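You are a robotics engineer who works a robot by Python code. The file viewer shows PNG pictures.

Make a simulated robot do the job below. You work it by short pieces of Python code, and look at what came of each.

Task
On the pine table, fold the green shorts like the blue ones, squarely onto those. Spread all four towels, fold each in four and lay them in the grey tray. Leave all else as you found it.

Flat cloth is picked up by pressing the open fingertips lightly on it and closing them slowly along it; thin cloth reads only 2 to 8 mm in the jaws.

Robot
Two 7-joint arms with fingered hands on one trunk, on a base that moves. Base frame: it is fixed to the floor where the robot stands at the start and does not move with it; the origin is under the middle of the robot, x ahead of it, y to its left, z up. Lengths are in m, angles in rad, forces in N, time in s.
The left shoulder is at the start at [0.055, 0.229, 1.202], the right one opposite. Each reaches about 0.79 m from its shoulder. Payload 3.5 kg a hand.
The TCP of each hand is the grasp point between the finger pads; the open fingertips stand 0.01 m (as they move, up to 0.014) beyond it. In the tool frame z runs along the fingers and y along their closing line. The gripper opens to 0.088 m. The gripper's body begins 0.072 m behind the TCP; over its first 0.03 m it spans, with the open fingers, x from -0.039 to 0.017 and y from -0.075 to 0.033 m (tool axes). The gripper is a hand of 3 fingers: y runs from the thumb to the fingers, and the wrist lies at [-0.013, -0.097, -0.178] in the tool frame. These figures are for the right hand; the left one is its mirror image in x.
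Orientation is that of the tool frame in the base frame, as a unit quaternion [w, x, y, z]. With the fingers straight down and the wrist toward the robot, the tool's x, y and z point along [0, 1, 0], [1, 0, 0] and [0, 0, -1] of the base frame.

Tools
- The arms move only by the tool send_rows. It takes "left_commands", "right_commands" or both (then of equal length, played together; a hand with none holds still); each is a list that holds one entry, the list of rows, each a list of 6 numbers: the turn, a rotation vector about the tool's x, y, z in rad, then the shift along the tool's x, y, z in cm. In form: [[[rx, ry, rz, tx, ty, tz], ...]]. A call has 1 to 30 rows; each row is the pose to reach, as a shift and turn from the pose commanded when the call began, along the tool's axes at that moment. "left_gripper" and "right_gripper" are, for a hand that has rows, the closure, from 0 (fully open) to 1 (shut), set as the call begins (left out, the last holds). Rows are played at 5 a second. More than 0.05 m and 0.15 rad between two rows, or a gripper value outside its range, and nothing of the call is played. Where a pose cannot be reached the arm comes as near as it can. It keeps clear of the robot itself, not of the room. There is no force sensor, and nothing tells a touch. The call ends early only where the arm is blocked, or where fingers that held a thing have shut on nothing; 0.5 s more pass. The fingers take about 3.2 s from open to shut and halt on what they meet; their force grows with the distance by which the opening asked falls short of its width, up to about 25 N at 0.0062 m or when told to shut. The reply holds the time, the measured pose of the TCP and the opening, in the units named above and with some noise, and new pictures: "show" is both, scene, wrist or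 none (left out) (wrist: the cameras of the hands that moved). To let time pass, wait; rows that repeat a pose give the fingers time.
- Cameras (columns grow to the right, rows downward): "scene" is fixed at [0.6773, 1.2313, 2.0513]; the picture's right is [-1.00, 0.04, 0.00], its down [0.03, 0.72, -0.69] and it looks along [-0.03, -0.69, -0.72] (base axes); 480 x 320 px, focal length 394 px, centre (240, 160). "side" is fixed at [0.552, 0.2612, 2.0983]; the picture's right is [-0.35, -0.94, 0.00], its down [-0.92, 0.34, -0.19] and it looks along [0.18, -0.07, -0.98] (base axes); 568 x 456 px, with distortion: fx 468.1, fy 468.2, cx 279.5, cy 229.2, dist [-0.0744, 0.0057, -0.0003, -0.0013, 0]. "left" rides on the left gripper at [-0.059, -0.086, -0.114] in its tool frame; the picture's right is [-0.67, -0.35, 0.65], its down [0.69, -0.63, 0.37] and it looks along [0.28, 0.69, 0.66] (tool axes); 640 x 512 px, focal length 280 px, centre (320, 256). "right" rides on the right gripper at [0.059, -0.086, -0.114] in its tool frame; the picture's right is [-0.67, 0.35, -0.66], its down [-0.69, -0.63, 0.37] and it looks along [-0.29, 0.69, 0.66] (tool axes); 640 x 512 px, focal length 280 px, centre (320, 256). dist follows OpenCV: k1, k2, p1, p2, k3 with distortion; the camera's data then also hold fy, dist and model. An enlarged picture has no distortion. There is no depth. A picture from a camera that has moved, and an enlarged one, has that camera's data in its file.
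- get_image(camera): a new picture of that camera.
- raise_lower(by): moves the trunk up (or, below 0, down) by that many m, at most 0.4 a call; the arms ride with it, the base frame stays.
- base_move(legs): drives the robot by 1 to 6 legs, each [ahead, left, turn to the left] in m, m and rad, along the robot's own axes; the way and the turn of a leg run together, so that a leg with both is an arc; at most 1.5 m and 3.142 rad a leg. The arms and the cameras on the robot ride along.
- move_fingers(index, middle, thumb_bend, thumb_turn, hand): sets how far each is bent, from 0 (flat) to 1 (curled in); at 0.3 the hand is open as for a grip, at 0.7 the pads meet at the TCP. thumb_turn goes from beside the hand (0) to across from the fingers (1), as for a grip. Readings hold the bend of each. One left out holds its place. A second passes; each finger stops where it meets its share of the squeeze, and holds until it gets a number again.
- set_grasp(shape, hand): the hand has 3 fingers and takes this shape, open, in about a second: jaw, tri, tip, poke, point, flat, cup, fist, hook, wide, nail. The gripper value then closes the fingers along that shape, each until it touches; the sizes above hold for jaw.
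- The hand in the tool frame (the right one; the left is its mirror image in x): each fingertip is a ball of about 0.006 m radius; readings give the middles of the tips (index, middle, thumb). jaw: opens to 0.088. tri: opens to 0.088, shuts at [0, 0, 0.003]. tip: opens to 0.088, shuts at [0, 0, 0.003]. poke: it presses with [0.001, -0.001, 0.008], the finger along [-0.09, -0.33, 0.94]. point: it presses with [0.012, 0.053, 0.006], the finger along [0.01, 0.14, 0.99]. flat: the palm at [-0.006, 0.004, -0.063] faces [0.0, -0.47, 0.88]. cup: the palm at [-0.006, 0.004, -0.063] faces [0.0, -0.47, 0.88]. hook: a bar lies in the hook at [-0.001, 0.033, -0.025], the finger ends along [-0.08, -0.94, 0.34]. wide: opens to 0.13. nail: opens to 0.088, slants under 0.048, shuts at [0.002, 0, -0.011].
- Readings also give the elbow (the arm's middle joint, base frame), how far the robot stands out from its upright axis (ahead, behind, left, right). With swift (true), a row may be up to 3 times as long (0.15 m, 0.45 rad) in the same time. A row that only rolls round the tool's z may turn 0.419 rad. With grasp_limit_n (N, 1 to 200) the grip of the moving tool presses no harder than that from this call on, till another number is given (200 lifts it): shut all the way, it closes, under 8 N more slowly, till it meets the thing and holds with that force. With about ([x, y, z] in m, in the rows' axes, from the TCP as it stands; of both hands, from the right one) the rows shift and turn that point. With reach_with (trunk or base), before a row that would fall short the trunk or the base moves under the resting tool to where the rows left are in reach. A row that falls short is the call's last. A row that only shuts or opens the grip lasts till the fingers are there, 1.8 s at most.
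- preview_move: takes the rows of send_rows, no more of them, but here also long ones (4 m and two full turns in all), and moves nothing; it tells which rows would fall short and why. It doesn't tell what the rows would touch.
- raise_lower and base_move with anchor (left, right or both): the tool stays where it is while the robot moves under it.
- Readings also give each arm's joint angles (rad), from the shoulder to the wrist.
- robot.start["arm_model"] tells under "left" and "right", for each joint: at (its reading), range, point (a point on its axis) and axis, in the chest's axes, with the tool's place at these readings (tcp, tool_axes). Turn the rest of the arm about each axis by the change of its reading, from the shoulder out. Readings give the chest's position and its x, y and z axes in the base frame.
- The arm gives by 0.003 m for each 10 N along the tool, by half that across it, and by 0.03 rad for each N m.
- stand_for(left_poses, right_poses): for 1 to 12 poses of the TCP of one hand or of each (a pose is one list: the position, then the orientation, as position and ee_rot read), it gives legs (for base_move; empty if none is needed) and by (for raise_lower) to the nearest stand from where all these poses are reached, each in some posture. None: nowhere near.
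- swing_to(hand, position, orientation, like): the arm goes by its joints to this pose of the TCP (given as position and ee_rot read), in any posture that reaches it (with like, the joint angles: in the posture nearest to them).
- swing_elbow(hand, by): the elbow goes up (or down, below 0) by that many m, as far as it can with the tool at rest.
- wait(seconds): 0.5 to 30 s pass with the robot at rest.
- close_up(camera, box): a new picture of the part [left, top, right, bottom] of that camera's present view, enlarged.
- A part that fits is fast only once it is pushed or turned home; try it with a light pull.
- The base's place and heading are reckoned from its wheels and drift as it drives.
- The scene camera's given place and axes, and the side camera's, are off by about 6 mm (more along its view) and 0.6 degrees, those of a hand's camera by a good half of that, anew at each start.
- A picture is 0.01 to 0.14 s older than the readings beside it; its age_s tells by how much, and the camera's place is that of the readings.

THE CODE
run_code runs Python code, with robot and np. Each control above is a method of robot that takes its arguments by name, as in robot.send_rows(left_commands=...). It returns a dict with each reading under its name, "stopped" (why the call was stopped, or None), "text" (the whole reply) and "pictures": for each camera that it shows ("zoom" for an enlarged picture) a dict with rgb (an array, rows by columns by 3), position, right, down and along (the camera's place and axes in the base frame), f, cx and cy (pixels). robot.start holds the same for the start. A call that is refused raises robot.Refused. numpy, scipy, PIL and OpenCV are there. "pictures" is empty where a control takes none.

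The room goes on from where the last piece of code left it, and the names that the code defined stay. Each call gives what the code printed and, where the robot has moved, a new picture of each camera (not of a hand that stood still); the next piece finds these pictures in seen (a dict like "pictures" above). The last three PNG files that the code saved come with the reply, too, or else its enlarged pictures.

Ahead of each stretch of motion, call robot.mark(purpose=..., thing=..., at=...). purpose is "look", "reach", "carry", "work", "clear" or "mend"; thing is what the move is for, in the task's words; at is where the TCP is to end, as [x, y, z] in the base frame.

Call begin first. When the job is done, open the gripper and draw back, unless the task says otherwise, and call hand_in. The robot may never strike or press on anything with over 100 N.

Request:
begin()

```text
The code runs in /workdir/runs/start0.
clock: 0.0
left_position: [0.3525, 0.3003, 1.4459]
left_ee_rot: [0.001, 0.706, 0.708, -0.001]
left_opening: 0.0876
left_shape: jaw
left_bend: [0.3, 0.3, 0.3, 0.97]
left_fingertips: [[-0.0059, 0.0488, 0.0027], [0.009, 0.05, 0.003], [0.0005, -0.05, 0.0009]]
left_joint angles: [2.822, 1.473, -1.614, 1.471, 2.866, -2.429, 1.545]
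left_elbow: [0.125, 0.443, 1.404]
right_position: [0.4829, -0.0477, 1.3506]
right_ee_rot: [0.0, 0.707, 0.707, 0.0]
right_opening: 0.0876
right_shape: jaw
right_bend: [0.3, 0.3, 0.3, 0.97]
right_fingertips: [[0.0045, 0.0495, 0.0014], [-0.0087, 0.0503, 0.0027], [0.0005, -0.0499, 0.0015]]
right_joint angles: [2.374, 0.838, -1.309, 1.365, 2.372, -2.066, 1.759]
right_elbow: [0.272, -0.295, 1.405]
trunk travel left (down, up): [-0.246, 0.208]
robot x, y, heading: [-0.0008, -0.002, -0.001]
stands out: [0.55, 0.23, 0.51, 0.36]
chest position: [0.0078, 0.0011, 1.1698]
chest axes: [[0.993, -0.0001, -0.1182], [0.0, 1.0, -0.0009], [0.1182, 0.0009, 0.993]]
at 0 s; pictures: scene, right, left, side
```

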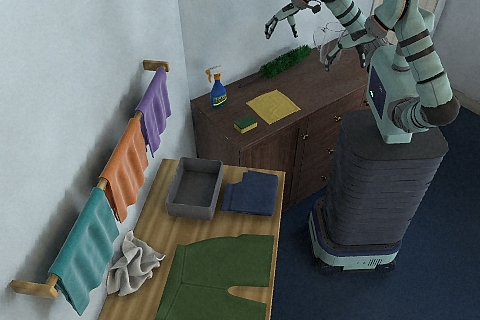

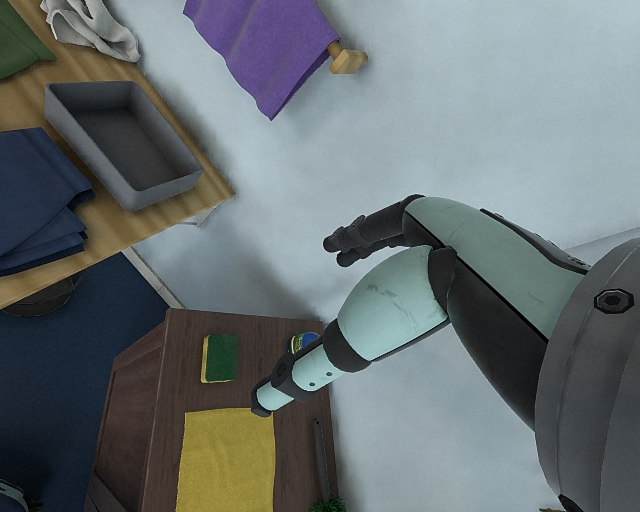

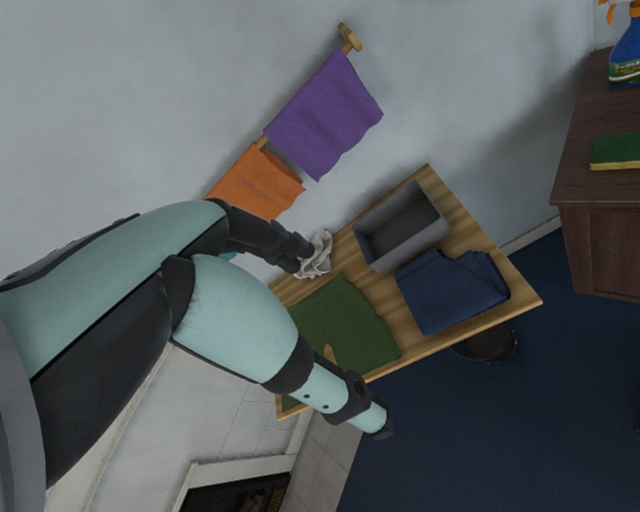

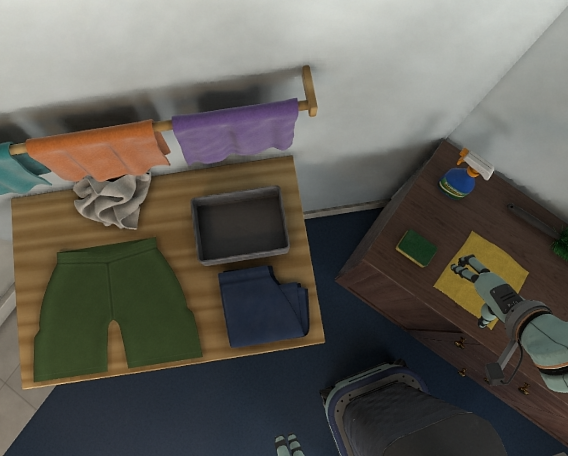

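```python
import json
s=robot.start
for k,v in s.items():
    if k not in ('pictures','text'):
        print(k, v)
for k,p in s['pictures'].items():
    print(k,{a:(b if a!='rgb' else b.shape) for a,b in p.items()})
r=robot.close_up(camera='side',box=[0,140,340,400])
print({a:(b if a!='rgb' else b.shape) for a,b in r['pictures']['zoom'].items()})
r=robot.close_up(camera='side',box=[190,240,340,360])
r=robot.close_up(camera='scene',box=[0,40,300,320])
```

```text
stopped None
clock 0.0
left_position [0.3525, 0.3003, 1.4459]
left_ee_rot [0.001, 0.706, 0.708, -0.001]
left_opening 0.0876
left_shape jaw
left_bend [0.3, 0.3, 0.3, 0.97]
left_fingertips [[-0.0059, 0.0488, 0.0027], [0.009, 0.05, 0.003], [0.0005, -0.05, 0.0009]]
left_joint angles [2.822, 1.473, -1.614, 1.471, 2.866, -2.429, 1.545]
left_elbow [0.125, 0.443, 1.404]
right_position [0.4829, -0.0477, 1.3506]
right_ee_rot [0.0, 0.707, 0.707, 0.0]
right_opening 0.0876
right_shape jaw
right_bend [0.3, 0.3, 0.3, 0.97]
right_fingertips [[0.0045, 0.0495, 0.0014], [-0.0087, 0.0503, 0.0027], [0.0005, -0.0499, 0.0015]]
right_joint angles [2.374, 0.838, -1.309, 1.365, 2.372, -2.066, 1.759]
right_elbow [0.272, -0.295, 1.405]
trunk travel left (down, up) [-0.246, 0.208]
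robot x, y, heading [-0.0008, -0.002, -0.001]
stands out [0.55, 0.23, 0.51, 0.36]
chest position [0.0078, 0.0011, 1.1698]
chest axes [[0.993, -0.0001, -0.1182], [0.0, 1.0, -0.0009], [0.1182, 0.0009, 0.993]]
arm_model {'left': {'at': [2.82185, 1.47323, -1.61391, 1.47114, 2.86513, -2.42932, 1.54444], 'range': [[-1.15192, 2.96706], [-0.40143, 2.56563], [-2.56563, 2.56563], [0.03491, 2.51327], [-2.86234, 2.86234], [-2.86234, 2.86234], [-3.00197, 3.00197]], 'point': [[0.0371, 0.172, 0.0011], [0.0433, 0.2278, 0.0383], [0.0541, 0.2976, 0.0947], [0.0889, 0.4422, 0.2468], [0.1225, 0.4163, 0.3329], [0.1884, 0.3104, 0.482], [0.2265, 0.3104, 0.4424]], 'axis': [[0.0008, -0.9551, -0.2964], [-0.95, -0.0933, 0.2979], [-0.1201, -0.7717, -0.6246], [0.9367, 0.1202, -0.3287], [-0.3391, 0.5447, -0.767], [-0.9705, -0.0239, -0.2401], [-0.6936, -0.0001, 0.7204]], 'slides': [False, False, False, False, False, False, False], 'tcp': [0.306, 0.2977, 0.3171], 'tool_axes': [[-0.001, 1.0, -0.0009], [0.9927, 0.0011, 0.1204], [0.1204, -0.0007, -0.9927]]}, 'right': {'at': [2.37295, 0.83828, -1.30917, 1.36485, 2.37278, -2.06647, 1.75982], 'range': [[-1.15192, 2.96706], [-0.40143, 2.56563], [-2.56563, 2.56563], [0.03491, 2.51327], [-2.86234, 2.86234], [-2.86234, 2.86234], [-3.00197, 3.00197]], 'point': [[0.0371, -0.1741, 0.0008], [0.0509, -0.2314, 0.0335], [0.1047, -0.2592, 0.1005], [0.2347, -0.2967, 0.2647], [0.2758, -0.2316, 0.322], [0.3295, -0.063, 0.4025], [0.3676, -0.063, 0.3629]], 'axis': [[-0.0006, -0.9556, 0.2947], [0.7204, -0.2048, -0.6626], [0.5951, -0.308, 0.7423], [-0.788, -0.0424, 0.6142], [0.276, 0.8674, 0.414], [0.9598, 0.1617, 0.2293], [0.6932, 0.0007, -0.7208]], 'slides': [False, False, False, False, False, False, False], 'tcp': [0.447, -0.0502, 0.2376], 'tool_axes': [[0.0006, 1.0, 0.0016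], [0.9928, -0.0007, 0.1199], [0.1199, 0.0015, -0.9928]]}}
scene {'position': array([0.6773, 1.2313, 2.0513]), 'right': array([-0.9991,  0.0426,  0.    ]), 'down': array([ 0.0307,  0.7201, -0.6932]), 'along': array([-0.0295, -0.6925, -0.7208]), 'f': 393.6, 'cx': 240.0, 'cy': 160.0, 'age_s': 0.067, 'rgb': (320, 480, 3)}
right {'position': array([0.3972, 0.0106, 1.4635]), 'right': array([ 0.3475, -0.6705,  0.6554]), 'down': array([-0.6303, -0.6846, -0.3662]), 'along': array([ 0.6943, -0.2859, -0.6605]), 'f': 280.1, 'cx': 320.0, 'cy': 256.0, 'age_s': 0.042, 'rgb': (512, 640, 3)}
left {'position': array([0.267 , 0.2415, 1.5593]), 'right': array([-0.348 , -0.6714, -0.6544]), 'down': array([-0.6295,  0.6846, -0.3675]), 'along': array([ 0.6947,  0.2841, -0.6609]), 'f': 280.1, 'cx': 320.0, 'cy': 256.0, 'age_s': 0.044, 'rgb': (512, 640, 3)}
side {'position': array([0.552 , 0.2612, 2.0983]), 'right': array([-0.3463, -0.9381,  0.    ]), 'down': array([-0.9206,  0.3398, -0.1925]), 'along': array([ 0.1806, -0.0666, -0.9813]), 'f': 468.1, 'cx': 279.5, 'cy': 229.2, 'fy': 468.2, 'dist': array([-0.0744,  0.0057, -0.0003, -0.0013,  0.    ]), 'model': 'radial', 'age_s': 0.098, 'rgb': (456, 568, 3)}
{'position': array([0.552 , 0.2612, 2.0983]), 'right': array([-0.3463, -0.9381,  0.    ]), 'down': array([-0.9206,  0.3398, -0.1925]), 'along': array([ 0.1806, -0.0666, -0.9813]), 'f': 757.5, 'cx': 468.7, 'cy': 157.3, 'age_s': 0.098, 'rgb': (453, 568, 3)}
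at 0 s; pictures: 002_zoom.png, 003_zoom.png, 004_zoom.png
```

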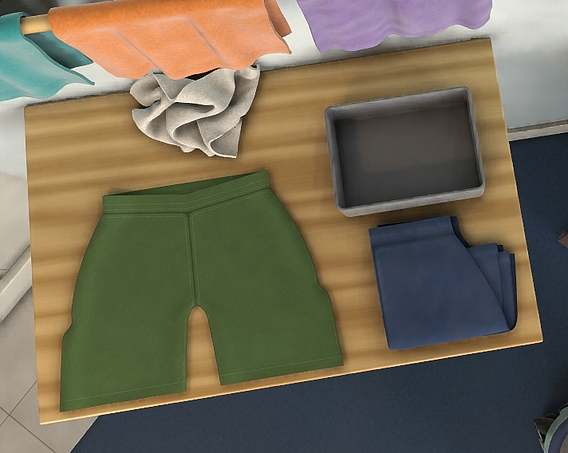

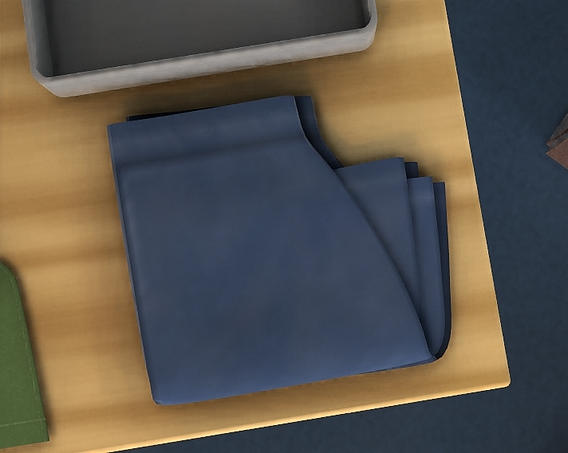

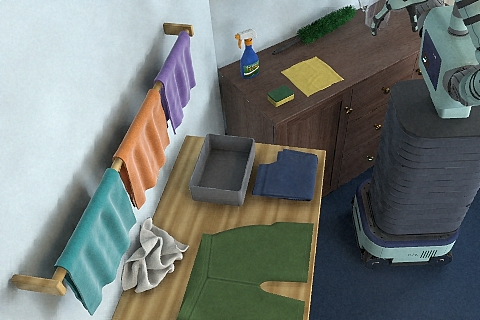

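```python
Z={}
Z['sc_blue']=robot.close_up(camera='scene',box=[205,155,295,225])['pictures']['zoom']
Z['r_blue']=robot.close_up(camera='right',box=[0,110,160,290])['pictures']['zoom']
Z['l_blue']=robot.close_up(camera='left',box=[380,220,540,350])['pictures']['zoom']
```

```text
at 0 s; pictures: 005_zoom.png, 006_zoom.png, 007_zoom.png
```

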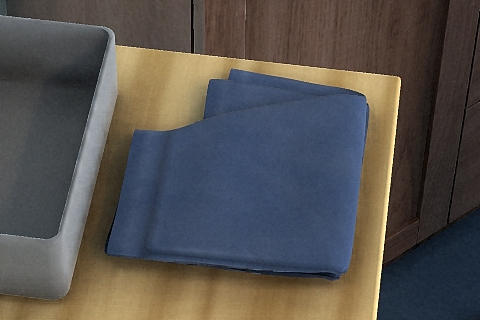

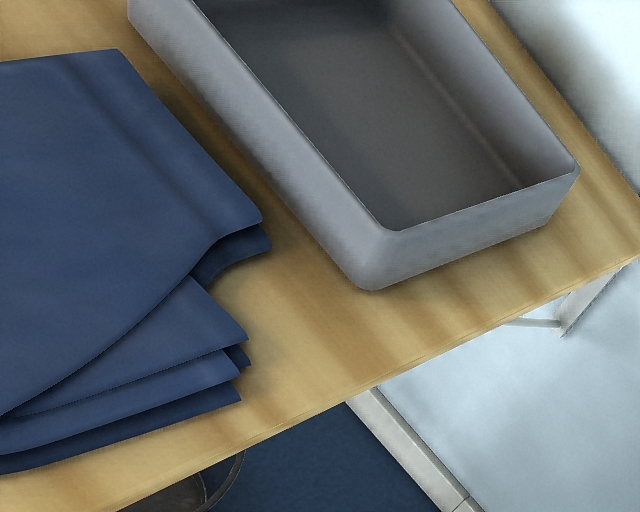

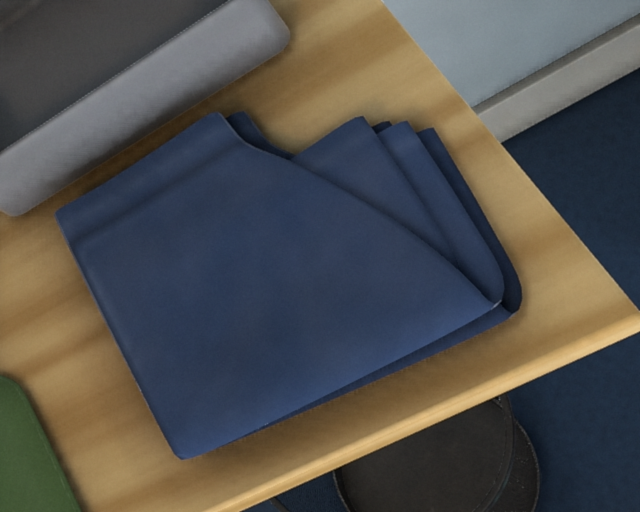

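```python
import cv2, numpy as np
from PIL import Image
from scipy.spatial.transform import Rotation as Rot
def Kd(p):
    K=np.array([[p['f'],0,p['cx']],[0,p.get('fy',p['f']),p['cy']],[0,0,1.]])
    d=np.array(p['dist'],float) if 'dist' in p and p['dist'] is not None else np.zeros(5)
    return K,d
def Rm(p):
    R=np.array([p['right'],p['down'],p['along']],float)
    U,_,Vt=np.linalg.svd(R); return U@Vt
def ray(p,u,v):
    K,d=Kd(p)
    n=cv2.undistortPoints(np.array([[[u,v]]],float),K,d)[0,0]
    r=Rm(p).T@np.array([n[0],n[1],1.]); return np.array(p['position'],float), r/np.linalg.norm(r)
def hit(p,u,v,z):
    o,r=ray(p,u,v); return o+r*(z-o[2])/r[2]
def proj(p,P):
    K,d=Kd(p); P=np.atleast_2d(np.array(P,float))
    c=(P-np.array(p['position']))@Rm(p).T
    uv,_=cv2.projectPoints(c.reshape(-1,1,3),np.zeros(3),np.zeros(3),K,d)
    return uv.reshape(-1,2)
def tri(obs):
    A=np.zeros((3,3));b=np.zeros(3);rs=[]
    for p,u,v in obs:
        o,r=ray(p,u,v);M=np.eye(3)-np.outer(r,r);A+=M;b+=M@o;rs.append((o,M))
    X=np.linalg.solve(A,b)
    return X,[round(float(np.linalg.norm(M@(X-o))),4) for o,M in rs]
P0=robot.start['pictures']
np.set_printoptions(precision=4,suppress=True)
print('near right',tri([(P0['side'],325,342),(P0['scene'],285,171),(P0['left'],542,302)]))
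print('far right',tri([(P0['side'],292,154),(P0['scene'],163,159),(P0['left'],428,164),(P0['right'],235,195)]))
print('near left',tri([(P0['side'],23,389),(P0['left'],280,420)]))
def save(img,name,scale=1):
    im=Image.fromarray(np.asarray(img).astype(np.uint8))
    if scale!=1: im=im.resize((int(im.width*scale),int(im.height*scale)),Image.LANCZOS)
    im.save(name)
for k in ['side','scene','left']:
    save(P0[k]['rgb'],f'b_{k}.png',2 if k!='scene' else 2.5)
```

```text
near right (array([0.4511, 0.1664, 0.8653]), [0.01, 0.0042, 0.0073])
far right (array([0.9597, 0.0644, 0.8547]), [0.0113, 0.0068, 0.0077, 0.0038])
near left (array([0.6142, 0.9624, 0.8365]), [0.0003, 0.0003])
at 0 s; pictures: b_side.png, b_scene.png, b_left.png
```

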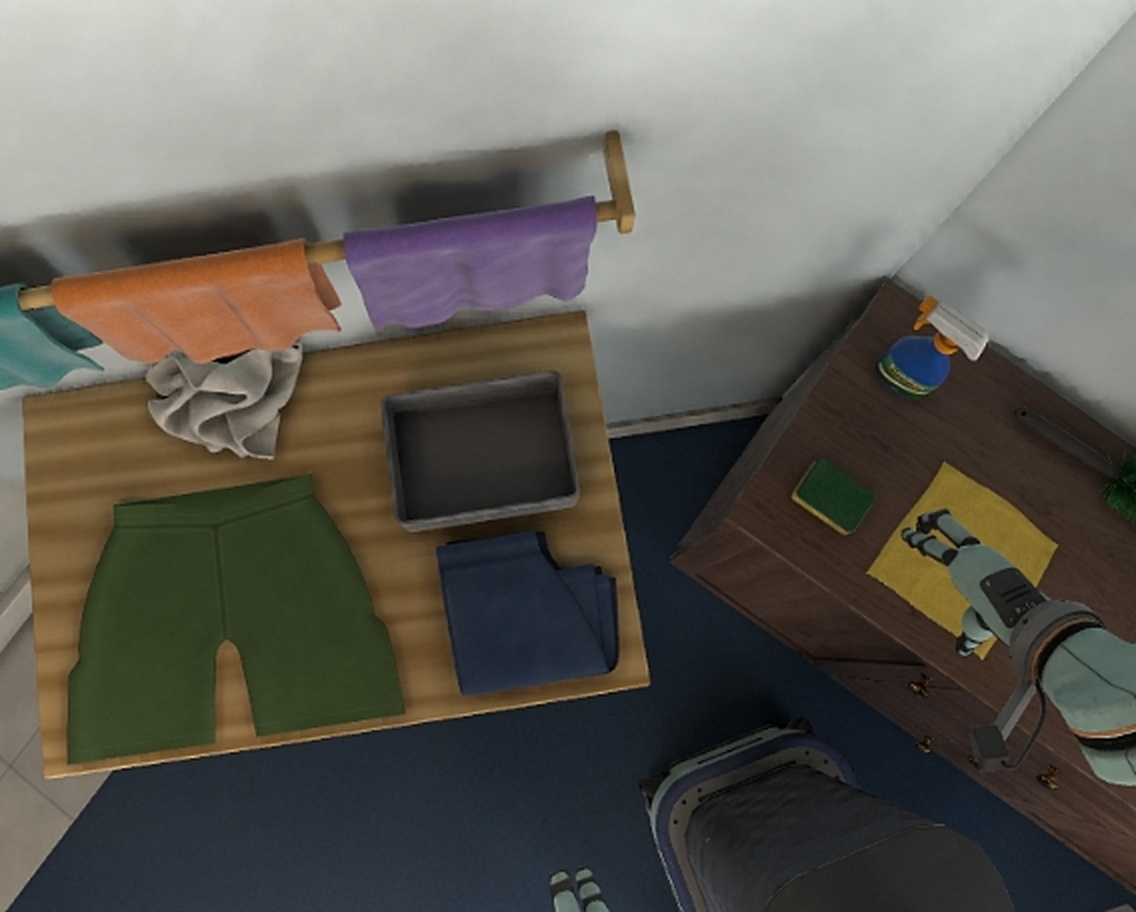

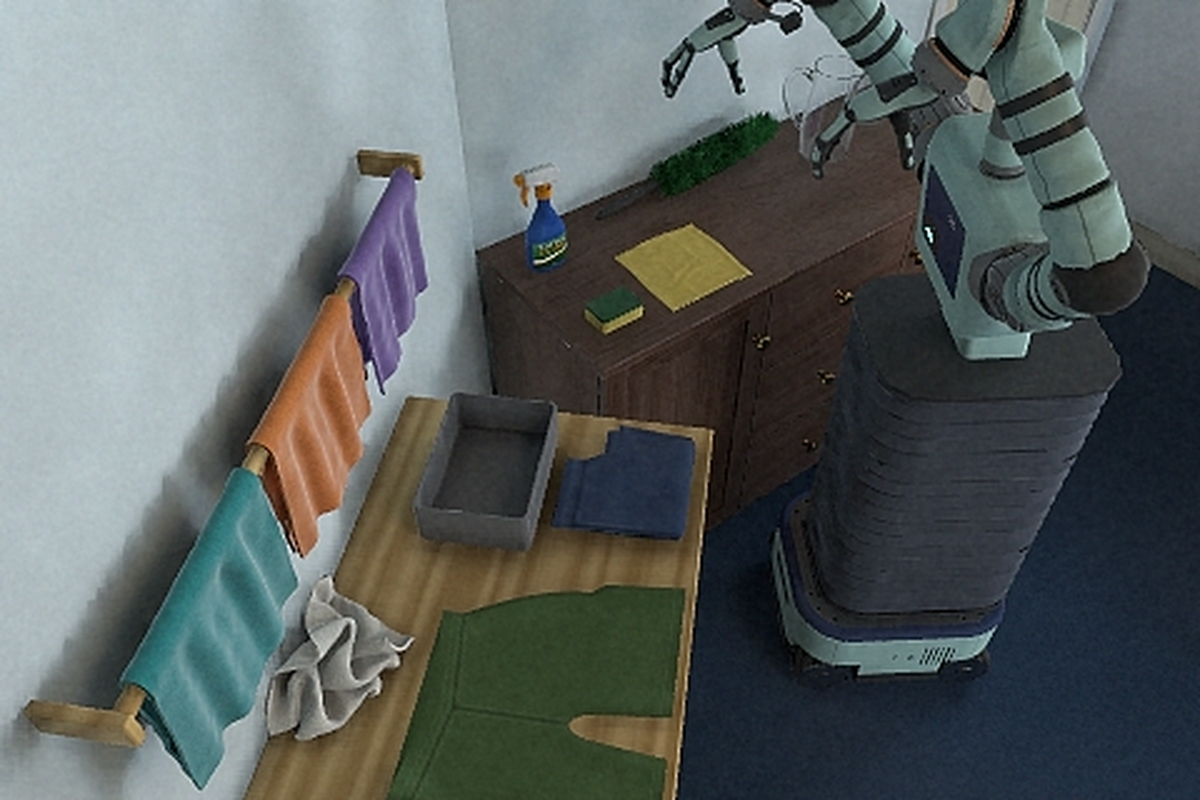

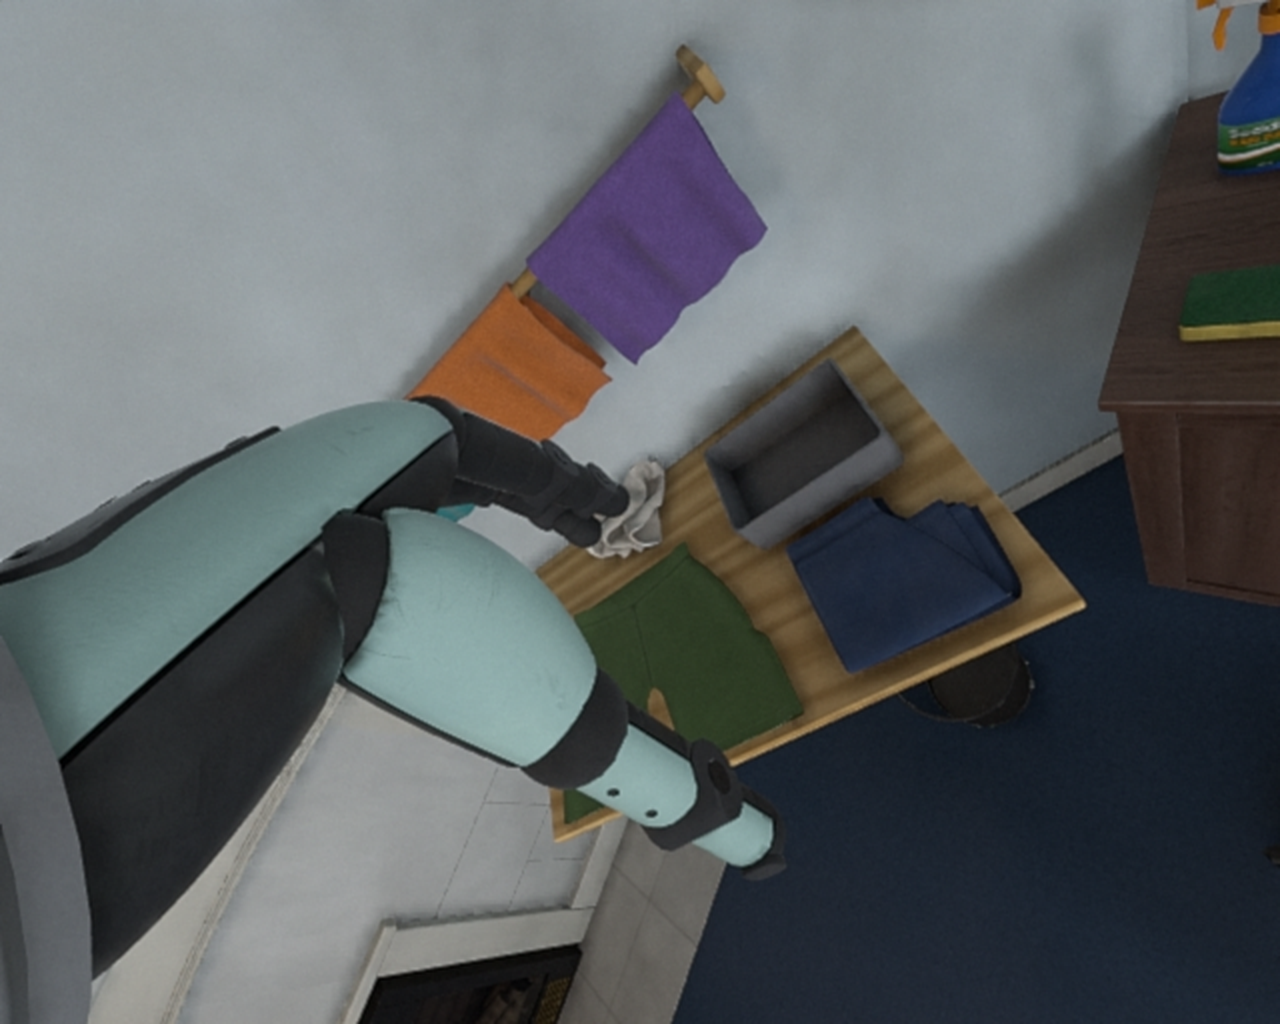

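```python
Z['s1']=robot.close_up(camera='side',box=[170,40,350,200])['pictures']['zoom']
Z['s2']=robot.close_up(camera='side',box=[0,100,190,250])['pictures']['zoom']
Z['s3']=robot.close_up(camera='side',box=[0,225,215,397])['pictures']['zoom']
for k in ['s1','s2','s3']: save(Z[k]['rgb'],f'z_{k}.png',2)
```

```text
at 0 s; pictures: z_s1.png, z_s2.png, z_s3.png
```

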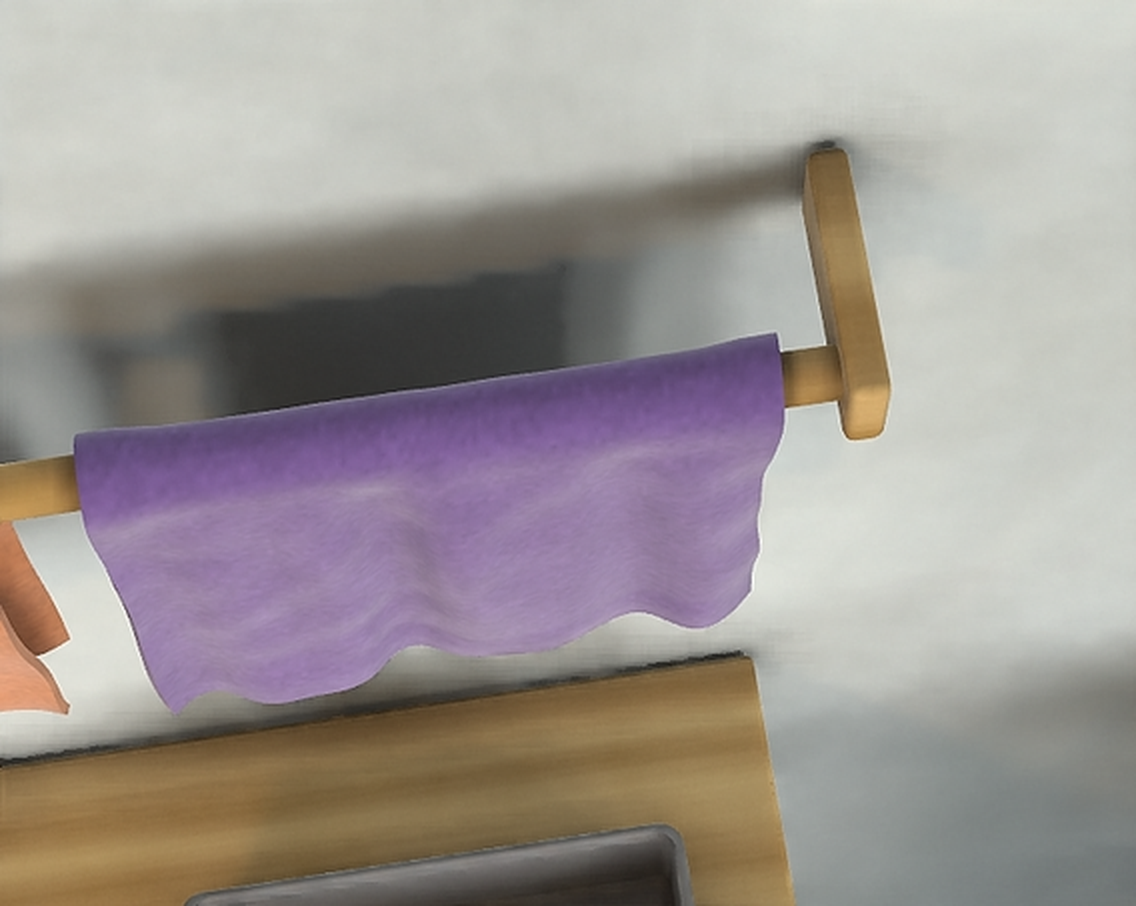

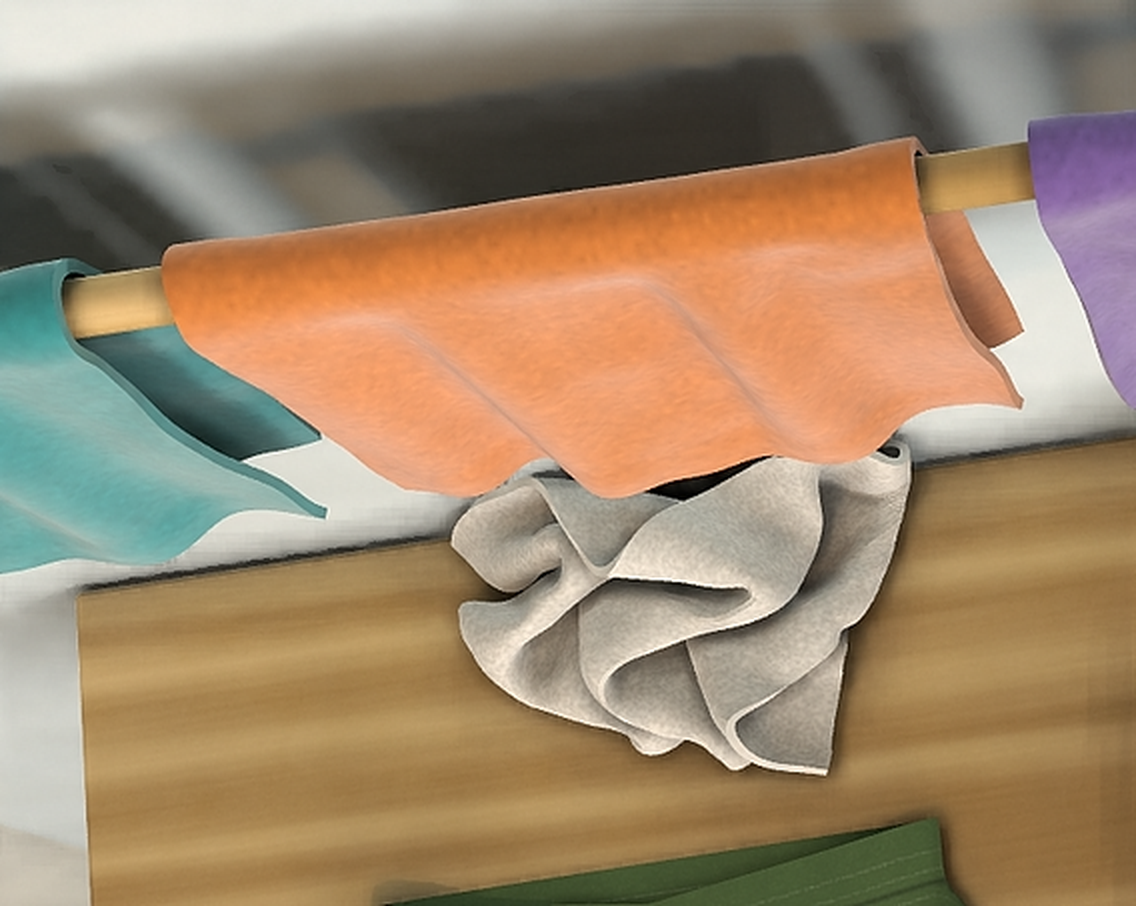

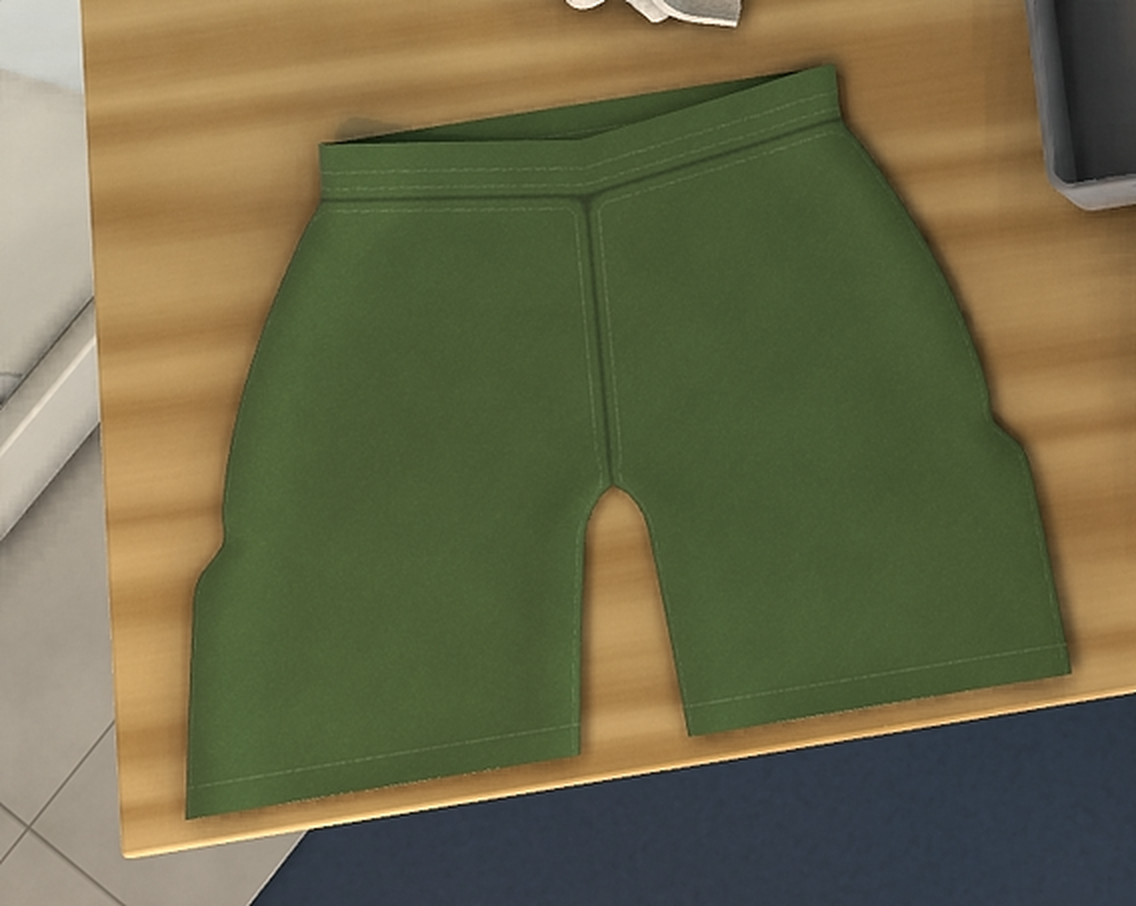

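```python
from PIL import ImageDraw
lm0={'NR':hit(P0['side'],324.5,342.5,.853),'FR':hit(P0['side'],292,155.5,.853),'NL':hit(P0['side'],23,388.5,.853),
 'WR':hit(P0['side'],156,238,.856),'HRO':hit(P0['side'],202,356,.856),'HRI':hit(P0['side'],128.5,368.5,.856),'CR':hit(P0['side'],114,320,.856),'HLO':hit(P0['side'],34,381.5,.856)}
print(lm0)
for nm,a,b in [('Y1',(945,463),(692,224)),('Y1b',(945,463),(615,257)),('Y2',(1057,545),(692,224)),('Y3',(869,572),(675,311)),('Y4',(984,659),(752,274))]:
    print(nm,tri([(P0['side'],a[0]/2,a[1]/2),(P0['scene'],b[0]/2.5,b[1]/2.5)]))
```

```text
{'NR': array([0.4588, 0.1707, 0.853 ]), 'FR': array([0.9665, 0.0709, 0.853 ]), 'NL': array([0.6148, 0.9526, 0.853 ]), 'WR': array([0.8736, 0.4988, 0.856 ]), 'HRO': array([0.5365, 0.4804, 0.856 ]), 'HRI': array([0.5711, 0.6706, 0.856 ]), 'CR': array([0.7028, 0.67  , 0.856 ]), 'HLO': array([0.6222, 0.9178, 0.856 ])}
Y1 (array([ 0.5191, -0.2197,  1.0158]), [0.0701, 0.0701])
Y1b (array([ 0.5865, -0.3225,  0.8428]), [0.0052, 0.0052])
Y2 (array([ 0.4249, -0.4228,  0.8442]), [0.0074, 0.0074])
Y3 (array([ 0.4842, -0.1638,  0.8352]), [0.0073, 0.0073])
Y4 (array([ 0.3222, -0.2656,  0.8356]), [0.006, 0.006])
at 0 s; pictures: none, as the robot has not moved
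```

```python
lm0.update({'Y1':np.array([0.5865,-0.3225,0.84]),'Y3':np.array([0.4842,-0.1638,0.838]),'Y4':np.array([0.3222,-0.2656,0.838]),'Y2':np.array([0.4249,-0.4228,0.84])})
patches={}
def mosaic(cam,pts,name,half=14,cell=240,base=None):
    p=(base or P0)[cam]; H,W=p['rgb'].shape[:2]
    items=[]
    for k,X in pts.items():
        u,v=proj(p,X)[0]
        if not(3<u<W-3 and 3<v<H-3): continue
        hw=W/12; hh=H/12
        l=min(max(u-hw,0),W-2*hw); t=min(max(v-hh,0),H-2*hh)
        z=robot.close_up(camera=cam,box=[int(l),int(t),int(l+2*hw),int(t+2*hh)])['pictures']['zoom']
        uu,vv=proj(z,X)[0]
        x0=int(round(uu))-cell//2; y0=int(round(vv))-cell//2
        im=Image.fromarray(z['rgb']).crop((x0,y0,x0+cell,y0+cell))
        items.append((k,z,x0,y0,im))
    n=len(items); cols=min(4,n); rows=(n+cols-1)//cols
    M=Image.new('RGB',(cols*cell,rows*cell)); d=ImageDraw.Draw(M)
    for i,(k,z,x0,y0,im) in enumerate(items):
        ox,oy=(i%cols)*cell,(i//cols)*cell
        M.paste(im,(ox,oy)); d.text((ox+3,oy+3),k,fill=(255,0,0)); d.rectangle([ox,oy,ox+cell,oy+cell],outline=(0,0,0))
        patches[(cam,k)]=(z,x0-ox,y0-oy)
    M.save(name)
mosaic('side',lm0,'m_side.png'); mosaic('scene',lm0,'m_scene.png'); mosaic('left',lm0,'m_left.png')
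```

```text
at 0 s; pictures: m_side.png, m_scene.png, m_left.png
```

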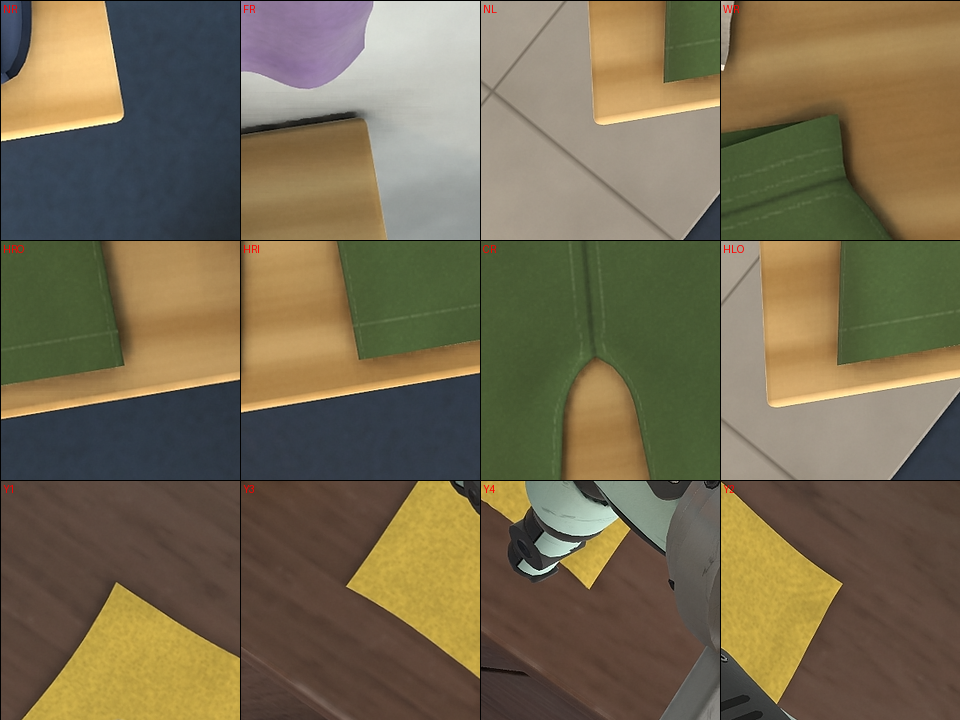

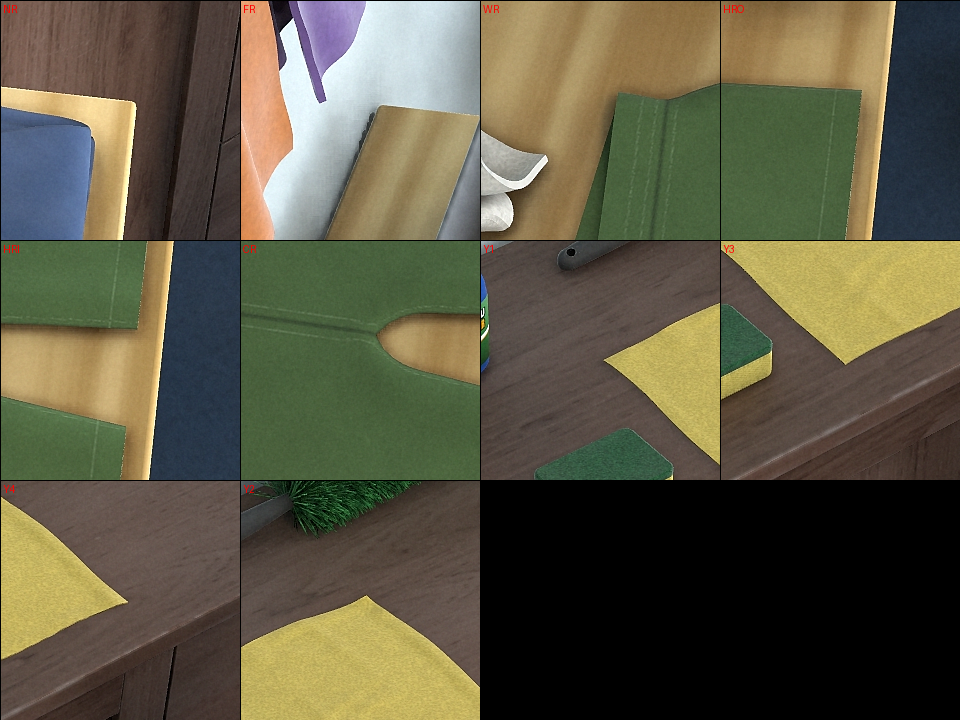

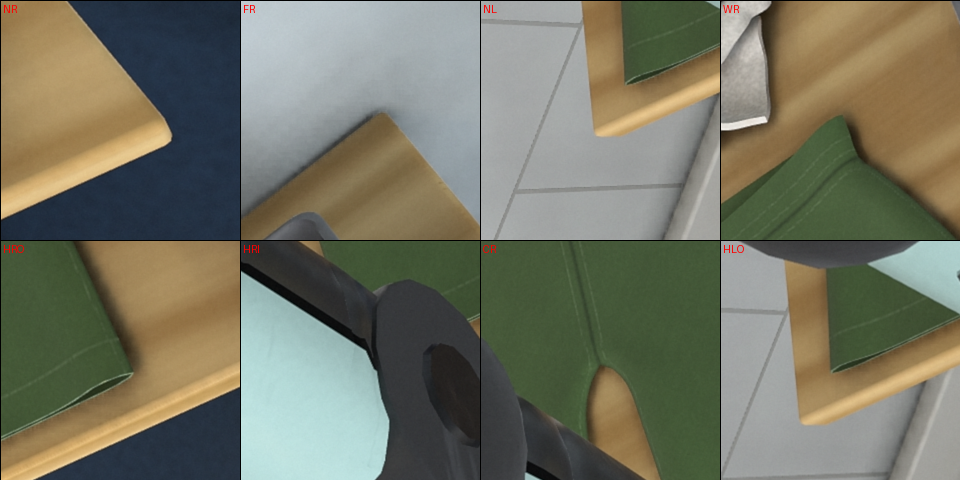

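```python
mosaic('right',lm0,'m_right.png')
```

```text
at 0 s; pictures: m_right.png
```

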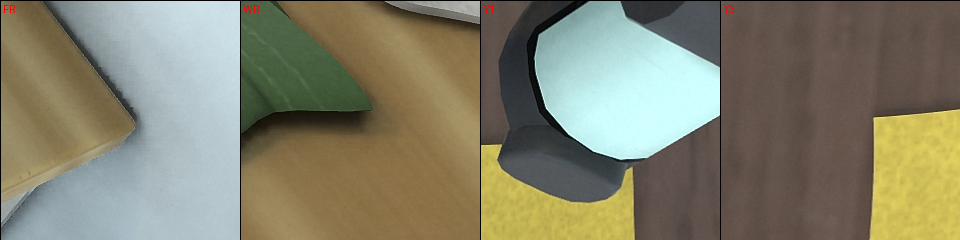

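```python
def q2R(q): return Rot.from_quat([q[1],q[2],q[3],q[0]]).as_matrix()
def tips(s,h):
    R=q2R(s[h+'_ee_rot']); return np.array(s[h+'_position'])+np.array(s[h+'_fingertips'])@R.T
lm1={}
for h in ['left','right']:
    for n,X in zip(['i','m','t'],tips(robot.start,h)): lm1[h[0]+n]=X
print(lm1)
print('purple top right',tri([(P0['side'],297,99),(P0['scene'],162,67),(P0['left'],340,48),(P0['right'],335,42)]))
print('purple bot left',tri([(P0['side'],188,166),(P0['scene'],153,157),(P0['left'],318,181),(P0['right'],183,13)]))
print('purple bot right',tri([(P0['side'],292,146),(P0['scene'],171,113),(P0['left'],383,114),(P0['right'],272,120)]))
print('orange bot right',tri([(P0['side'],170,165),(P0['scene'],147,166),(P0['left'],305,190)]))
lm1['PBL']=tri([(P0['side'],188,166),(P0['scene'],153,157),(P0['left'],318,181),(P0['right'],183,13)])[0]
lm1['PBR']=tri([(P0['side'],292,146),(P0['scene'],171,113),(P0['left'],383,114),(P0['right'],272,120)])[0]
mosaic('side',lm1,'m_side.png'); mosaic('scene',lm1,'m_scene.png')
l2={k:lm1[k] for k in ['PBL','PBR']}
mosaic('left',l2,'m_left.png'); mosaic('right',l2,'m_right.png')
a=Image.open('m_left.png');b=Image.open('m_right.png');M=Image.new('RGB',(480,480));M.paste(a,(0,0));M.paste(b,(0,240));M.save('m_lr.png')
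Image.open('m_side.png').save('m_side2.png');Image.open('m_scene.png').save('m_scene2.png')
```

```text
{'li': array([0.4013, 0.2945, 1.4432]), 'lm': array([0.4025, 0.3094, 1.4429]), 'lt': array([0.3025, 0.3007, 1.445 ]), 'ri': array([ 0.5324, -0.0432,  1.3492]), 'rm': array([ 0.5332, -0.0564,  1.3479]), 'rt': array([ 0.433 , -0.0472,  1.3491])}
purple top right (array([0.896 , 0.0936, 1.3218]), [0.0113, 0.0081, 0.0036, 0.0027])
purple bot left (array([0.9251, 0.3263, 1.1361]), [0.0072, 0.0033, 0.0046, 0.0019])
purple bot right (array([0.8875, 0.1024, 1.1451]), [0.0059, 0.0106, 0.0033, 0.0098])
orange bot right (array([0.9391, 0.3671, 1.1389]), [0.0036, 0.0034, 0.0018])
at 0 s; pictures: m_lr.png, m_side2.png, m_scene2.png
```

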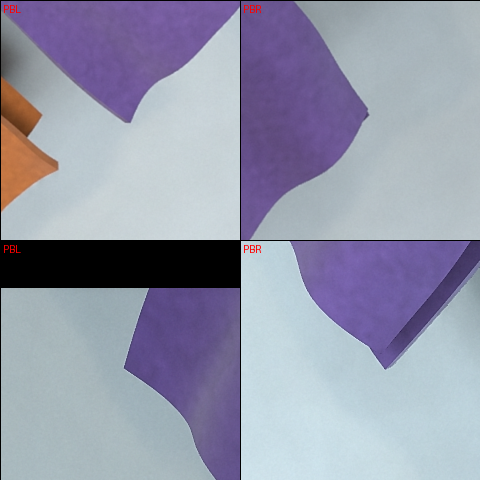

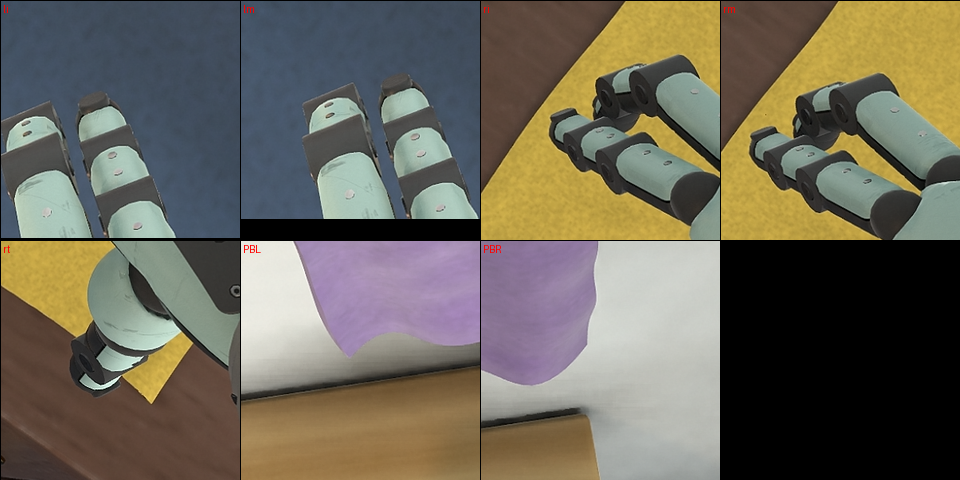

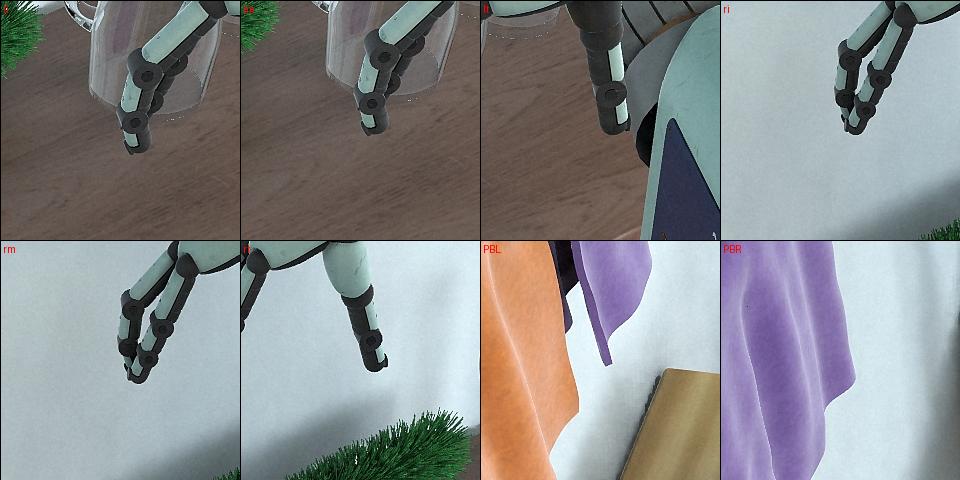

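```python
from scipy.optimize import least_squares
picks={
'side':{'NR':(123,120),'FR':(366,117),'NL':(594,125),'WR':(836,115),'HRO':(124,365),'HRI':(359,360),'CR':(596,357),'HLO':(838,365),'Y1':(116,582),'Y3':(346,587),'Y4':(589,589),'Y2':(843,584),
  'PBL':(349,357),'PBR':(587,347),'rt':(98,378),'ri':(566,128),'li':(97,110)},
'scene':{'NR':(136,102),'FR':(379,105),'WR':(617,94),'HRO':(862,90),'HRI':(138,329),'CR':(377,337),'Y1':(604,361),'Y3':(846,364),'Y4':(128,602),'Y2':(367,596),
  'PBL':(609,365),'PBR':(855,381),'lm':(375,123),'lt':(615,123),'ri':(856,125),'rt':(376,362)},
'left':{'NR':(170,130),'FR':(381,111),'NL':(594,131),'WR':(842,116),'HRO':(133,374),'CR':(603,366),'HLO':(831,372),'PBL':(129,123),'PBR':(367,112)},
'right':{'FR':(137,125),'WR':(373,109),'Y3':(874,118),'PBL':(124,368-240),'PBR':(386,369-240)}}
obs=[]
for cam,dd in picks.items():
    for k,(u,v) in dd.items():
        z,ox,oy=patches[(cam,k)]
        n=np.array([(u+ox+.5-z['cx'])/z['f'],(v+oy+.5-z['cy'])/z['f'],1.])
        w=Rm(z).T@n; c=Rm(P0[cam])@w
        obs.append((cam,k,c[:2]/c[2]))
known={k:lm1[k] for k in ['li','lm','lt','ri','rm','rt']}
free=[k for k in list(lm0)+['PBL','PBR']]
allp={**lm0,**lm1}
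cams=['side','scene','left','right']
sig={'side':(.007,.0105),'scene':(.007,.0105),'left':(.0035,.006),'right':(.0035,.006)}
def unpack(x):
    C={c:x[6*i:6*i+6] for i,c in enumerate(cams)}
    X={k:x[24+3*i:27+3*i] for i,k in enumerate(free)}; X.update(known)
    return C,X,x[-1]
def res(x):
    C,X,zt=unpack(x);r=[]
    for cam,k,n in obs:
        R=Rot.from_rotvec(C[cam][3:]).as_matrix()@Rm(P0[cam]); c=R@(X[k]-P0[cam]['position']-C[cam][:3])
        s=0.003/c[2] if k in known else (0.0022/c[2] if k in('NR','NL','FR','WR','PBL','PBR') else 0.0011/c[2])
        r+=list((c[:2]/c[2]-n)/s)
    for c in cams: r+=list(C[c][:3]/sig[c][0]*1.3)+list(C[c][3:]/sig[c][1]*1.3)
    for k in ['NR','FR','NL']: r.append((X[k][2]-zt+.002)/.002)
    for k in ['HRO','HRI','CR','HLO']: r.append((X[k][2]-zt-.005)/.002)
    for k in ['Y3','Y4','Y2']: r.append((X[k][2]-X['Y1'][2])/.001)
    return np.array(r)
x0=np.r_[np.zeros(24),np.concatenate([allp[k] for k in free]),.853]
sol=least_squares(res,x0,loss='soft_l1'); C,X,zt=unpack(sol.x)
cov=np.linalg.inv(sol.jac.T@sol.jac)
print('zt',zt,np.sqrt(cov[-1,-1]),'cost',sol.cost)
for c in cams: print(c,C[c])
for k in free: print(k,X[k])
r=res(sol.x)
print([(o[0],o[1],np.round(r[2*i:2*i+2],1)) for i,o in enumerate(obs) if np.abs(r[2*i:2*i+2]).max()>1.2])
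```

```text
zt 0.8652073497216739 0.0044298642226767 cost 18.718127979817766
side [ 0.0008 -0.0012  0.0043  0.0003 -0.0055  0.003 ]
scene [-0.0005  0.0007  0.0018 -0.001   0.0065  0.0007]
left [ 0.0067 -0.0009 -0.0024 -0.0018  0.0021  0.0079]
right [-0.0002  0.001  -0.0003  0.0017 -0.0003 -0.0021]
NR [0.456  0.1608 0.8628]
FR [0.9629 0.0624 0.8628]
NL [0.6106 0.9419 0.8634]
WR [0.8704 0.4897 0.8708]
HRO [0.5311 0.469  0.8719]
HRI [0.5681 0.6589 0.8705]
CR [0.7001 0.6607 0.8662]
HLO [0.6165 0.9038 0.8712]
Y1 [ 0.5941 -0.3407  0.8288]
Y3 [ 0.4894 -0.174   0.8288]
Y4 [ 0.3243 -0.2788  0.8289]
Y2 [ 0.4281 -0.4472  0.8291]
PBL [0.9283 0.325  1.134 ]
PBR [0.8937 0.0979 1.1445]
[('scene', 'PBR', array([-2.4, -5.8])), ('left', 'PBR', array([1.4, 0.6]))]
at 0 s; pictures: none, as the robot has not moved
```

```python
CAL={c:C[c].copy() for c in cams}
def cal(p,cam):
    # corrected copy of a picture of a fixed camera (side / scene), also zooms
    q=dict(p); d=CAL[cam]; R0=Rm(P0[cam]); R1=Rot.from_rotvec(d[3:]).as_matrix()@R0
    D=R1.T@R0   # world rotation
    R=(D@Rm(p).T).T
    q['right'],q['down'],q['along']=R; q['position']=np.array(p['position'])+d[:3]
    return q
ZT=0.865
eb=(X['NL']-X['NR'])[:2]; eb/=np.linalg.norm(eb); ea=(X['FR']-X['NR'])[:2]; ea/=np.linalg.norm(ea)
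print(np.arctan2(-eb[0],eb[1]),np.arctan2(ea[1],ea[0]))
TH=-0.194
TO=np.array([X['NR'][0],X['NR'][1],0]); RT=Rot.from_euler('z',TH).as_matrix()
def T2W(p): return np.asarray(p,float)@RT.T+TO
def W2T(p): return (np.asarray(p,float)-TO)@RT
def ortho(p,z,arange=(-.05,.56),brange=(-.05,.85),res=.0008,grid=.05,name=None,marks=None):
    A=np.arange(arange[1],arange[0],-res); B=np.arange(brange[1],brange[0],-res)
    bb,aa=np.meshgrid(B,A); Pw=T2W(np.stack([aa,bb,np.full_like(aa,z)],-1).reshape(-1,3))
    K,d=Kd(p); c=(Pw-np.array(p['position']))@Rm(p).T
    x=c[:,0]/c[:,2];y=c[:,1]/c[:,2]; r2=x*x+y*y; k=1+d[0]*r2+d[1]*r2*r2
    xd=x*k+2*d[2]*x*y+d[3]*(r2+2*x*x); yd=y*k+d[2]*(r2+2*y*y)+2*d[3]*x*y
    u=(K[0,0]*xd+K[0,2]-.5); v=(K[1,1]*yd+K[1,2]-.5); u[c[:,2]<=0]=-9
    img=cv2.remap(np.ascontiguousarray(p['rgb']),u.reshape(aa.shape).astype(np.float32),v.reshape(aa.shape).astype(np.float32),cv2.INTER_CUBIC)
    if name:
        im=Image.fromarray(img).convert('RGB'); dr=ImageDraw.Draw(im,'RGBA')
        if grid:
            for a in np.arange(np.ceil(arange[0]/grid)*grid,arange[1],grid):
                y=(arange[1]-a)/res; dr.line([0,y,im.width,y],fill=(255,255,255,70)); dr.text((2,y-11),f'{a:.2f}',fill=(255,255,0,255))
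            for b in np.arange(np.ceil(brange[0]/grid)*grid,brange[1],grid):
                x=(brange[1]-b)/res; dr.line([x,0,x,im.height],fill=(255,255,255,70)); dr.text((x+2,2),f'{b:.2f}',fill=(255,255,0,255))
        for m in marks or []:
            x=(brange[1]-m[1])/res;y=(arange[1]-m[0])/res; dr.ellipse([x-3,y-3,x+3,y+3],outline=(255,0,0,255))
        im.save(name)
    return img
def zoomT(cam,arange,brange,z=None):
    z=z or ZT
    p=cal(P0[cam],cam); uv=proj(p,T2W([[a,b,z] for a in arange for b in brange]))
    H,W=p['rgb'].shape[:2]
    l,t=np.maximum(uv.min(0),0); r,b=np.minimum(uv.max(0),[W,H])
    return cal(robot.close_up(camera=cam,box=[int(l),int(t),int(r),int(b)])['pictures']['zoom'],cam)
def top(name,arange=(-.05,.56),brange=(-.05,.85),z=None,res=None,grid=.05,marks=None,cam='side'):
    z=z or ZT+.005
    res=res or max((brange[1]-brange[0])/1100,(arange[1]-arange[0])/900)
    p=zoomT(cam,arange,brange,z); ortho(p,z,arange,brange,res,grid,name,marks); return p
top('t0.png'); pb=top('t1.png',(-.02,.26),(-.02,.30),z=ZT+.025,grid=.02)
for k in free: print(k,W2T(X[k]))
```

```text
-0.19537347495588023 -0.19171928072636843
NR [0.     0.     0.8628]
FR [0.5163 0.0012 0.8628]
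NL [0.0011 0.7962 0.8634]
WR [0.3431 0.4026 0.8708]
HRO [0.0142 0.3169 0.8719]
HRI [0.014  0.5103 0.8705]
CR [0.1431 0.5376 0.8662]
HLO [0.0142 0.76   0.8712]
Y1 [ 0.2322 -0.4655  0.8288]
Y3 [ 0.0973 -0.3221  0.8288]
Y4 [-0.0445 -0.4568  0.8289]
Y2 [ 0.0898 -0.602   0.8291]
PBL [0.4317 0.2521 1.134 ]
PBR [0.4416 0.0226 1.1445]
at 0 s; pictures: t0.png, t1.png
```

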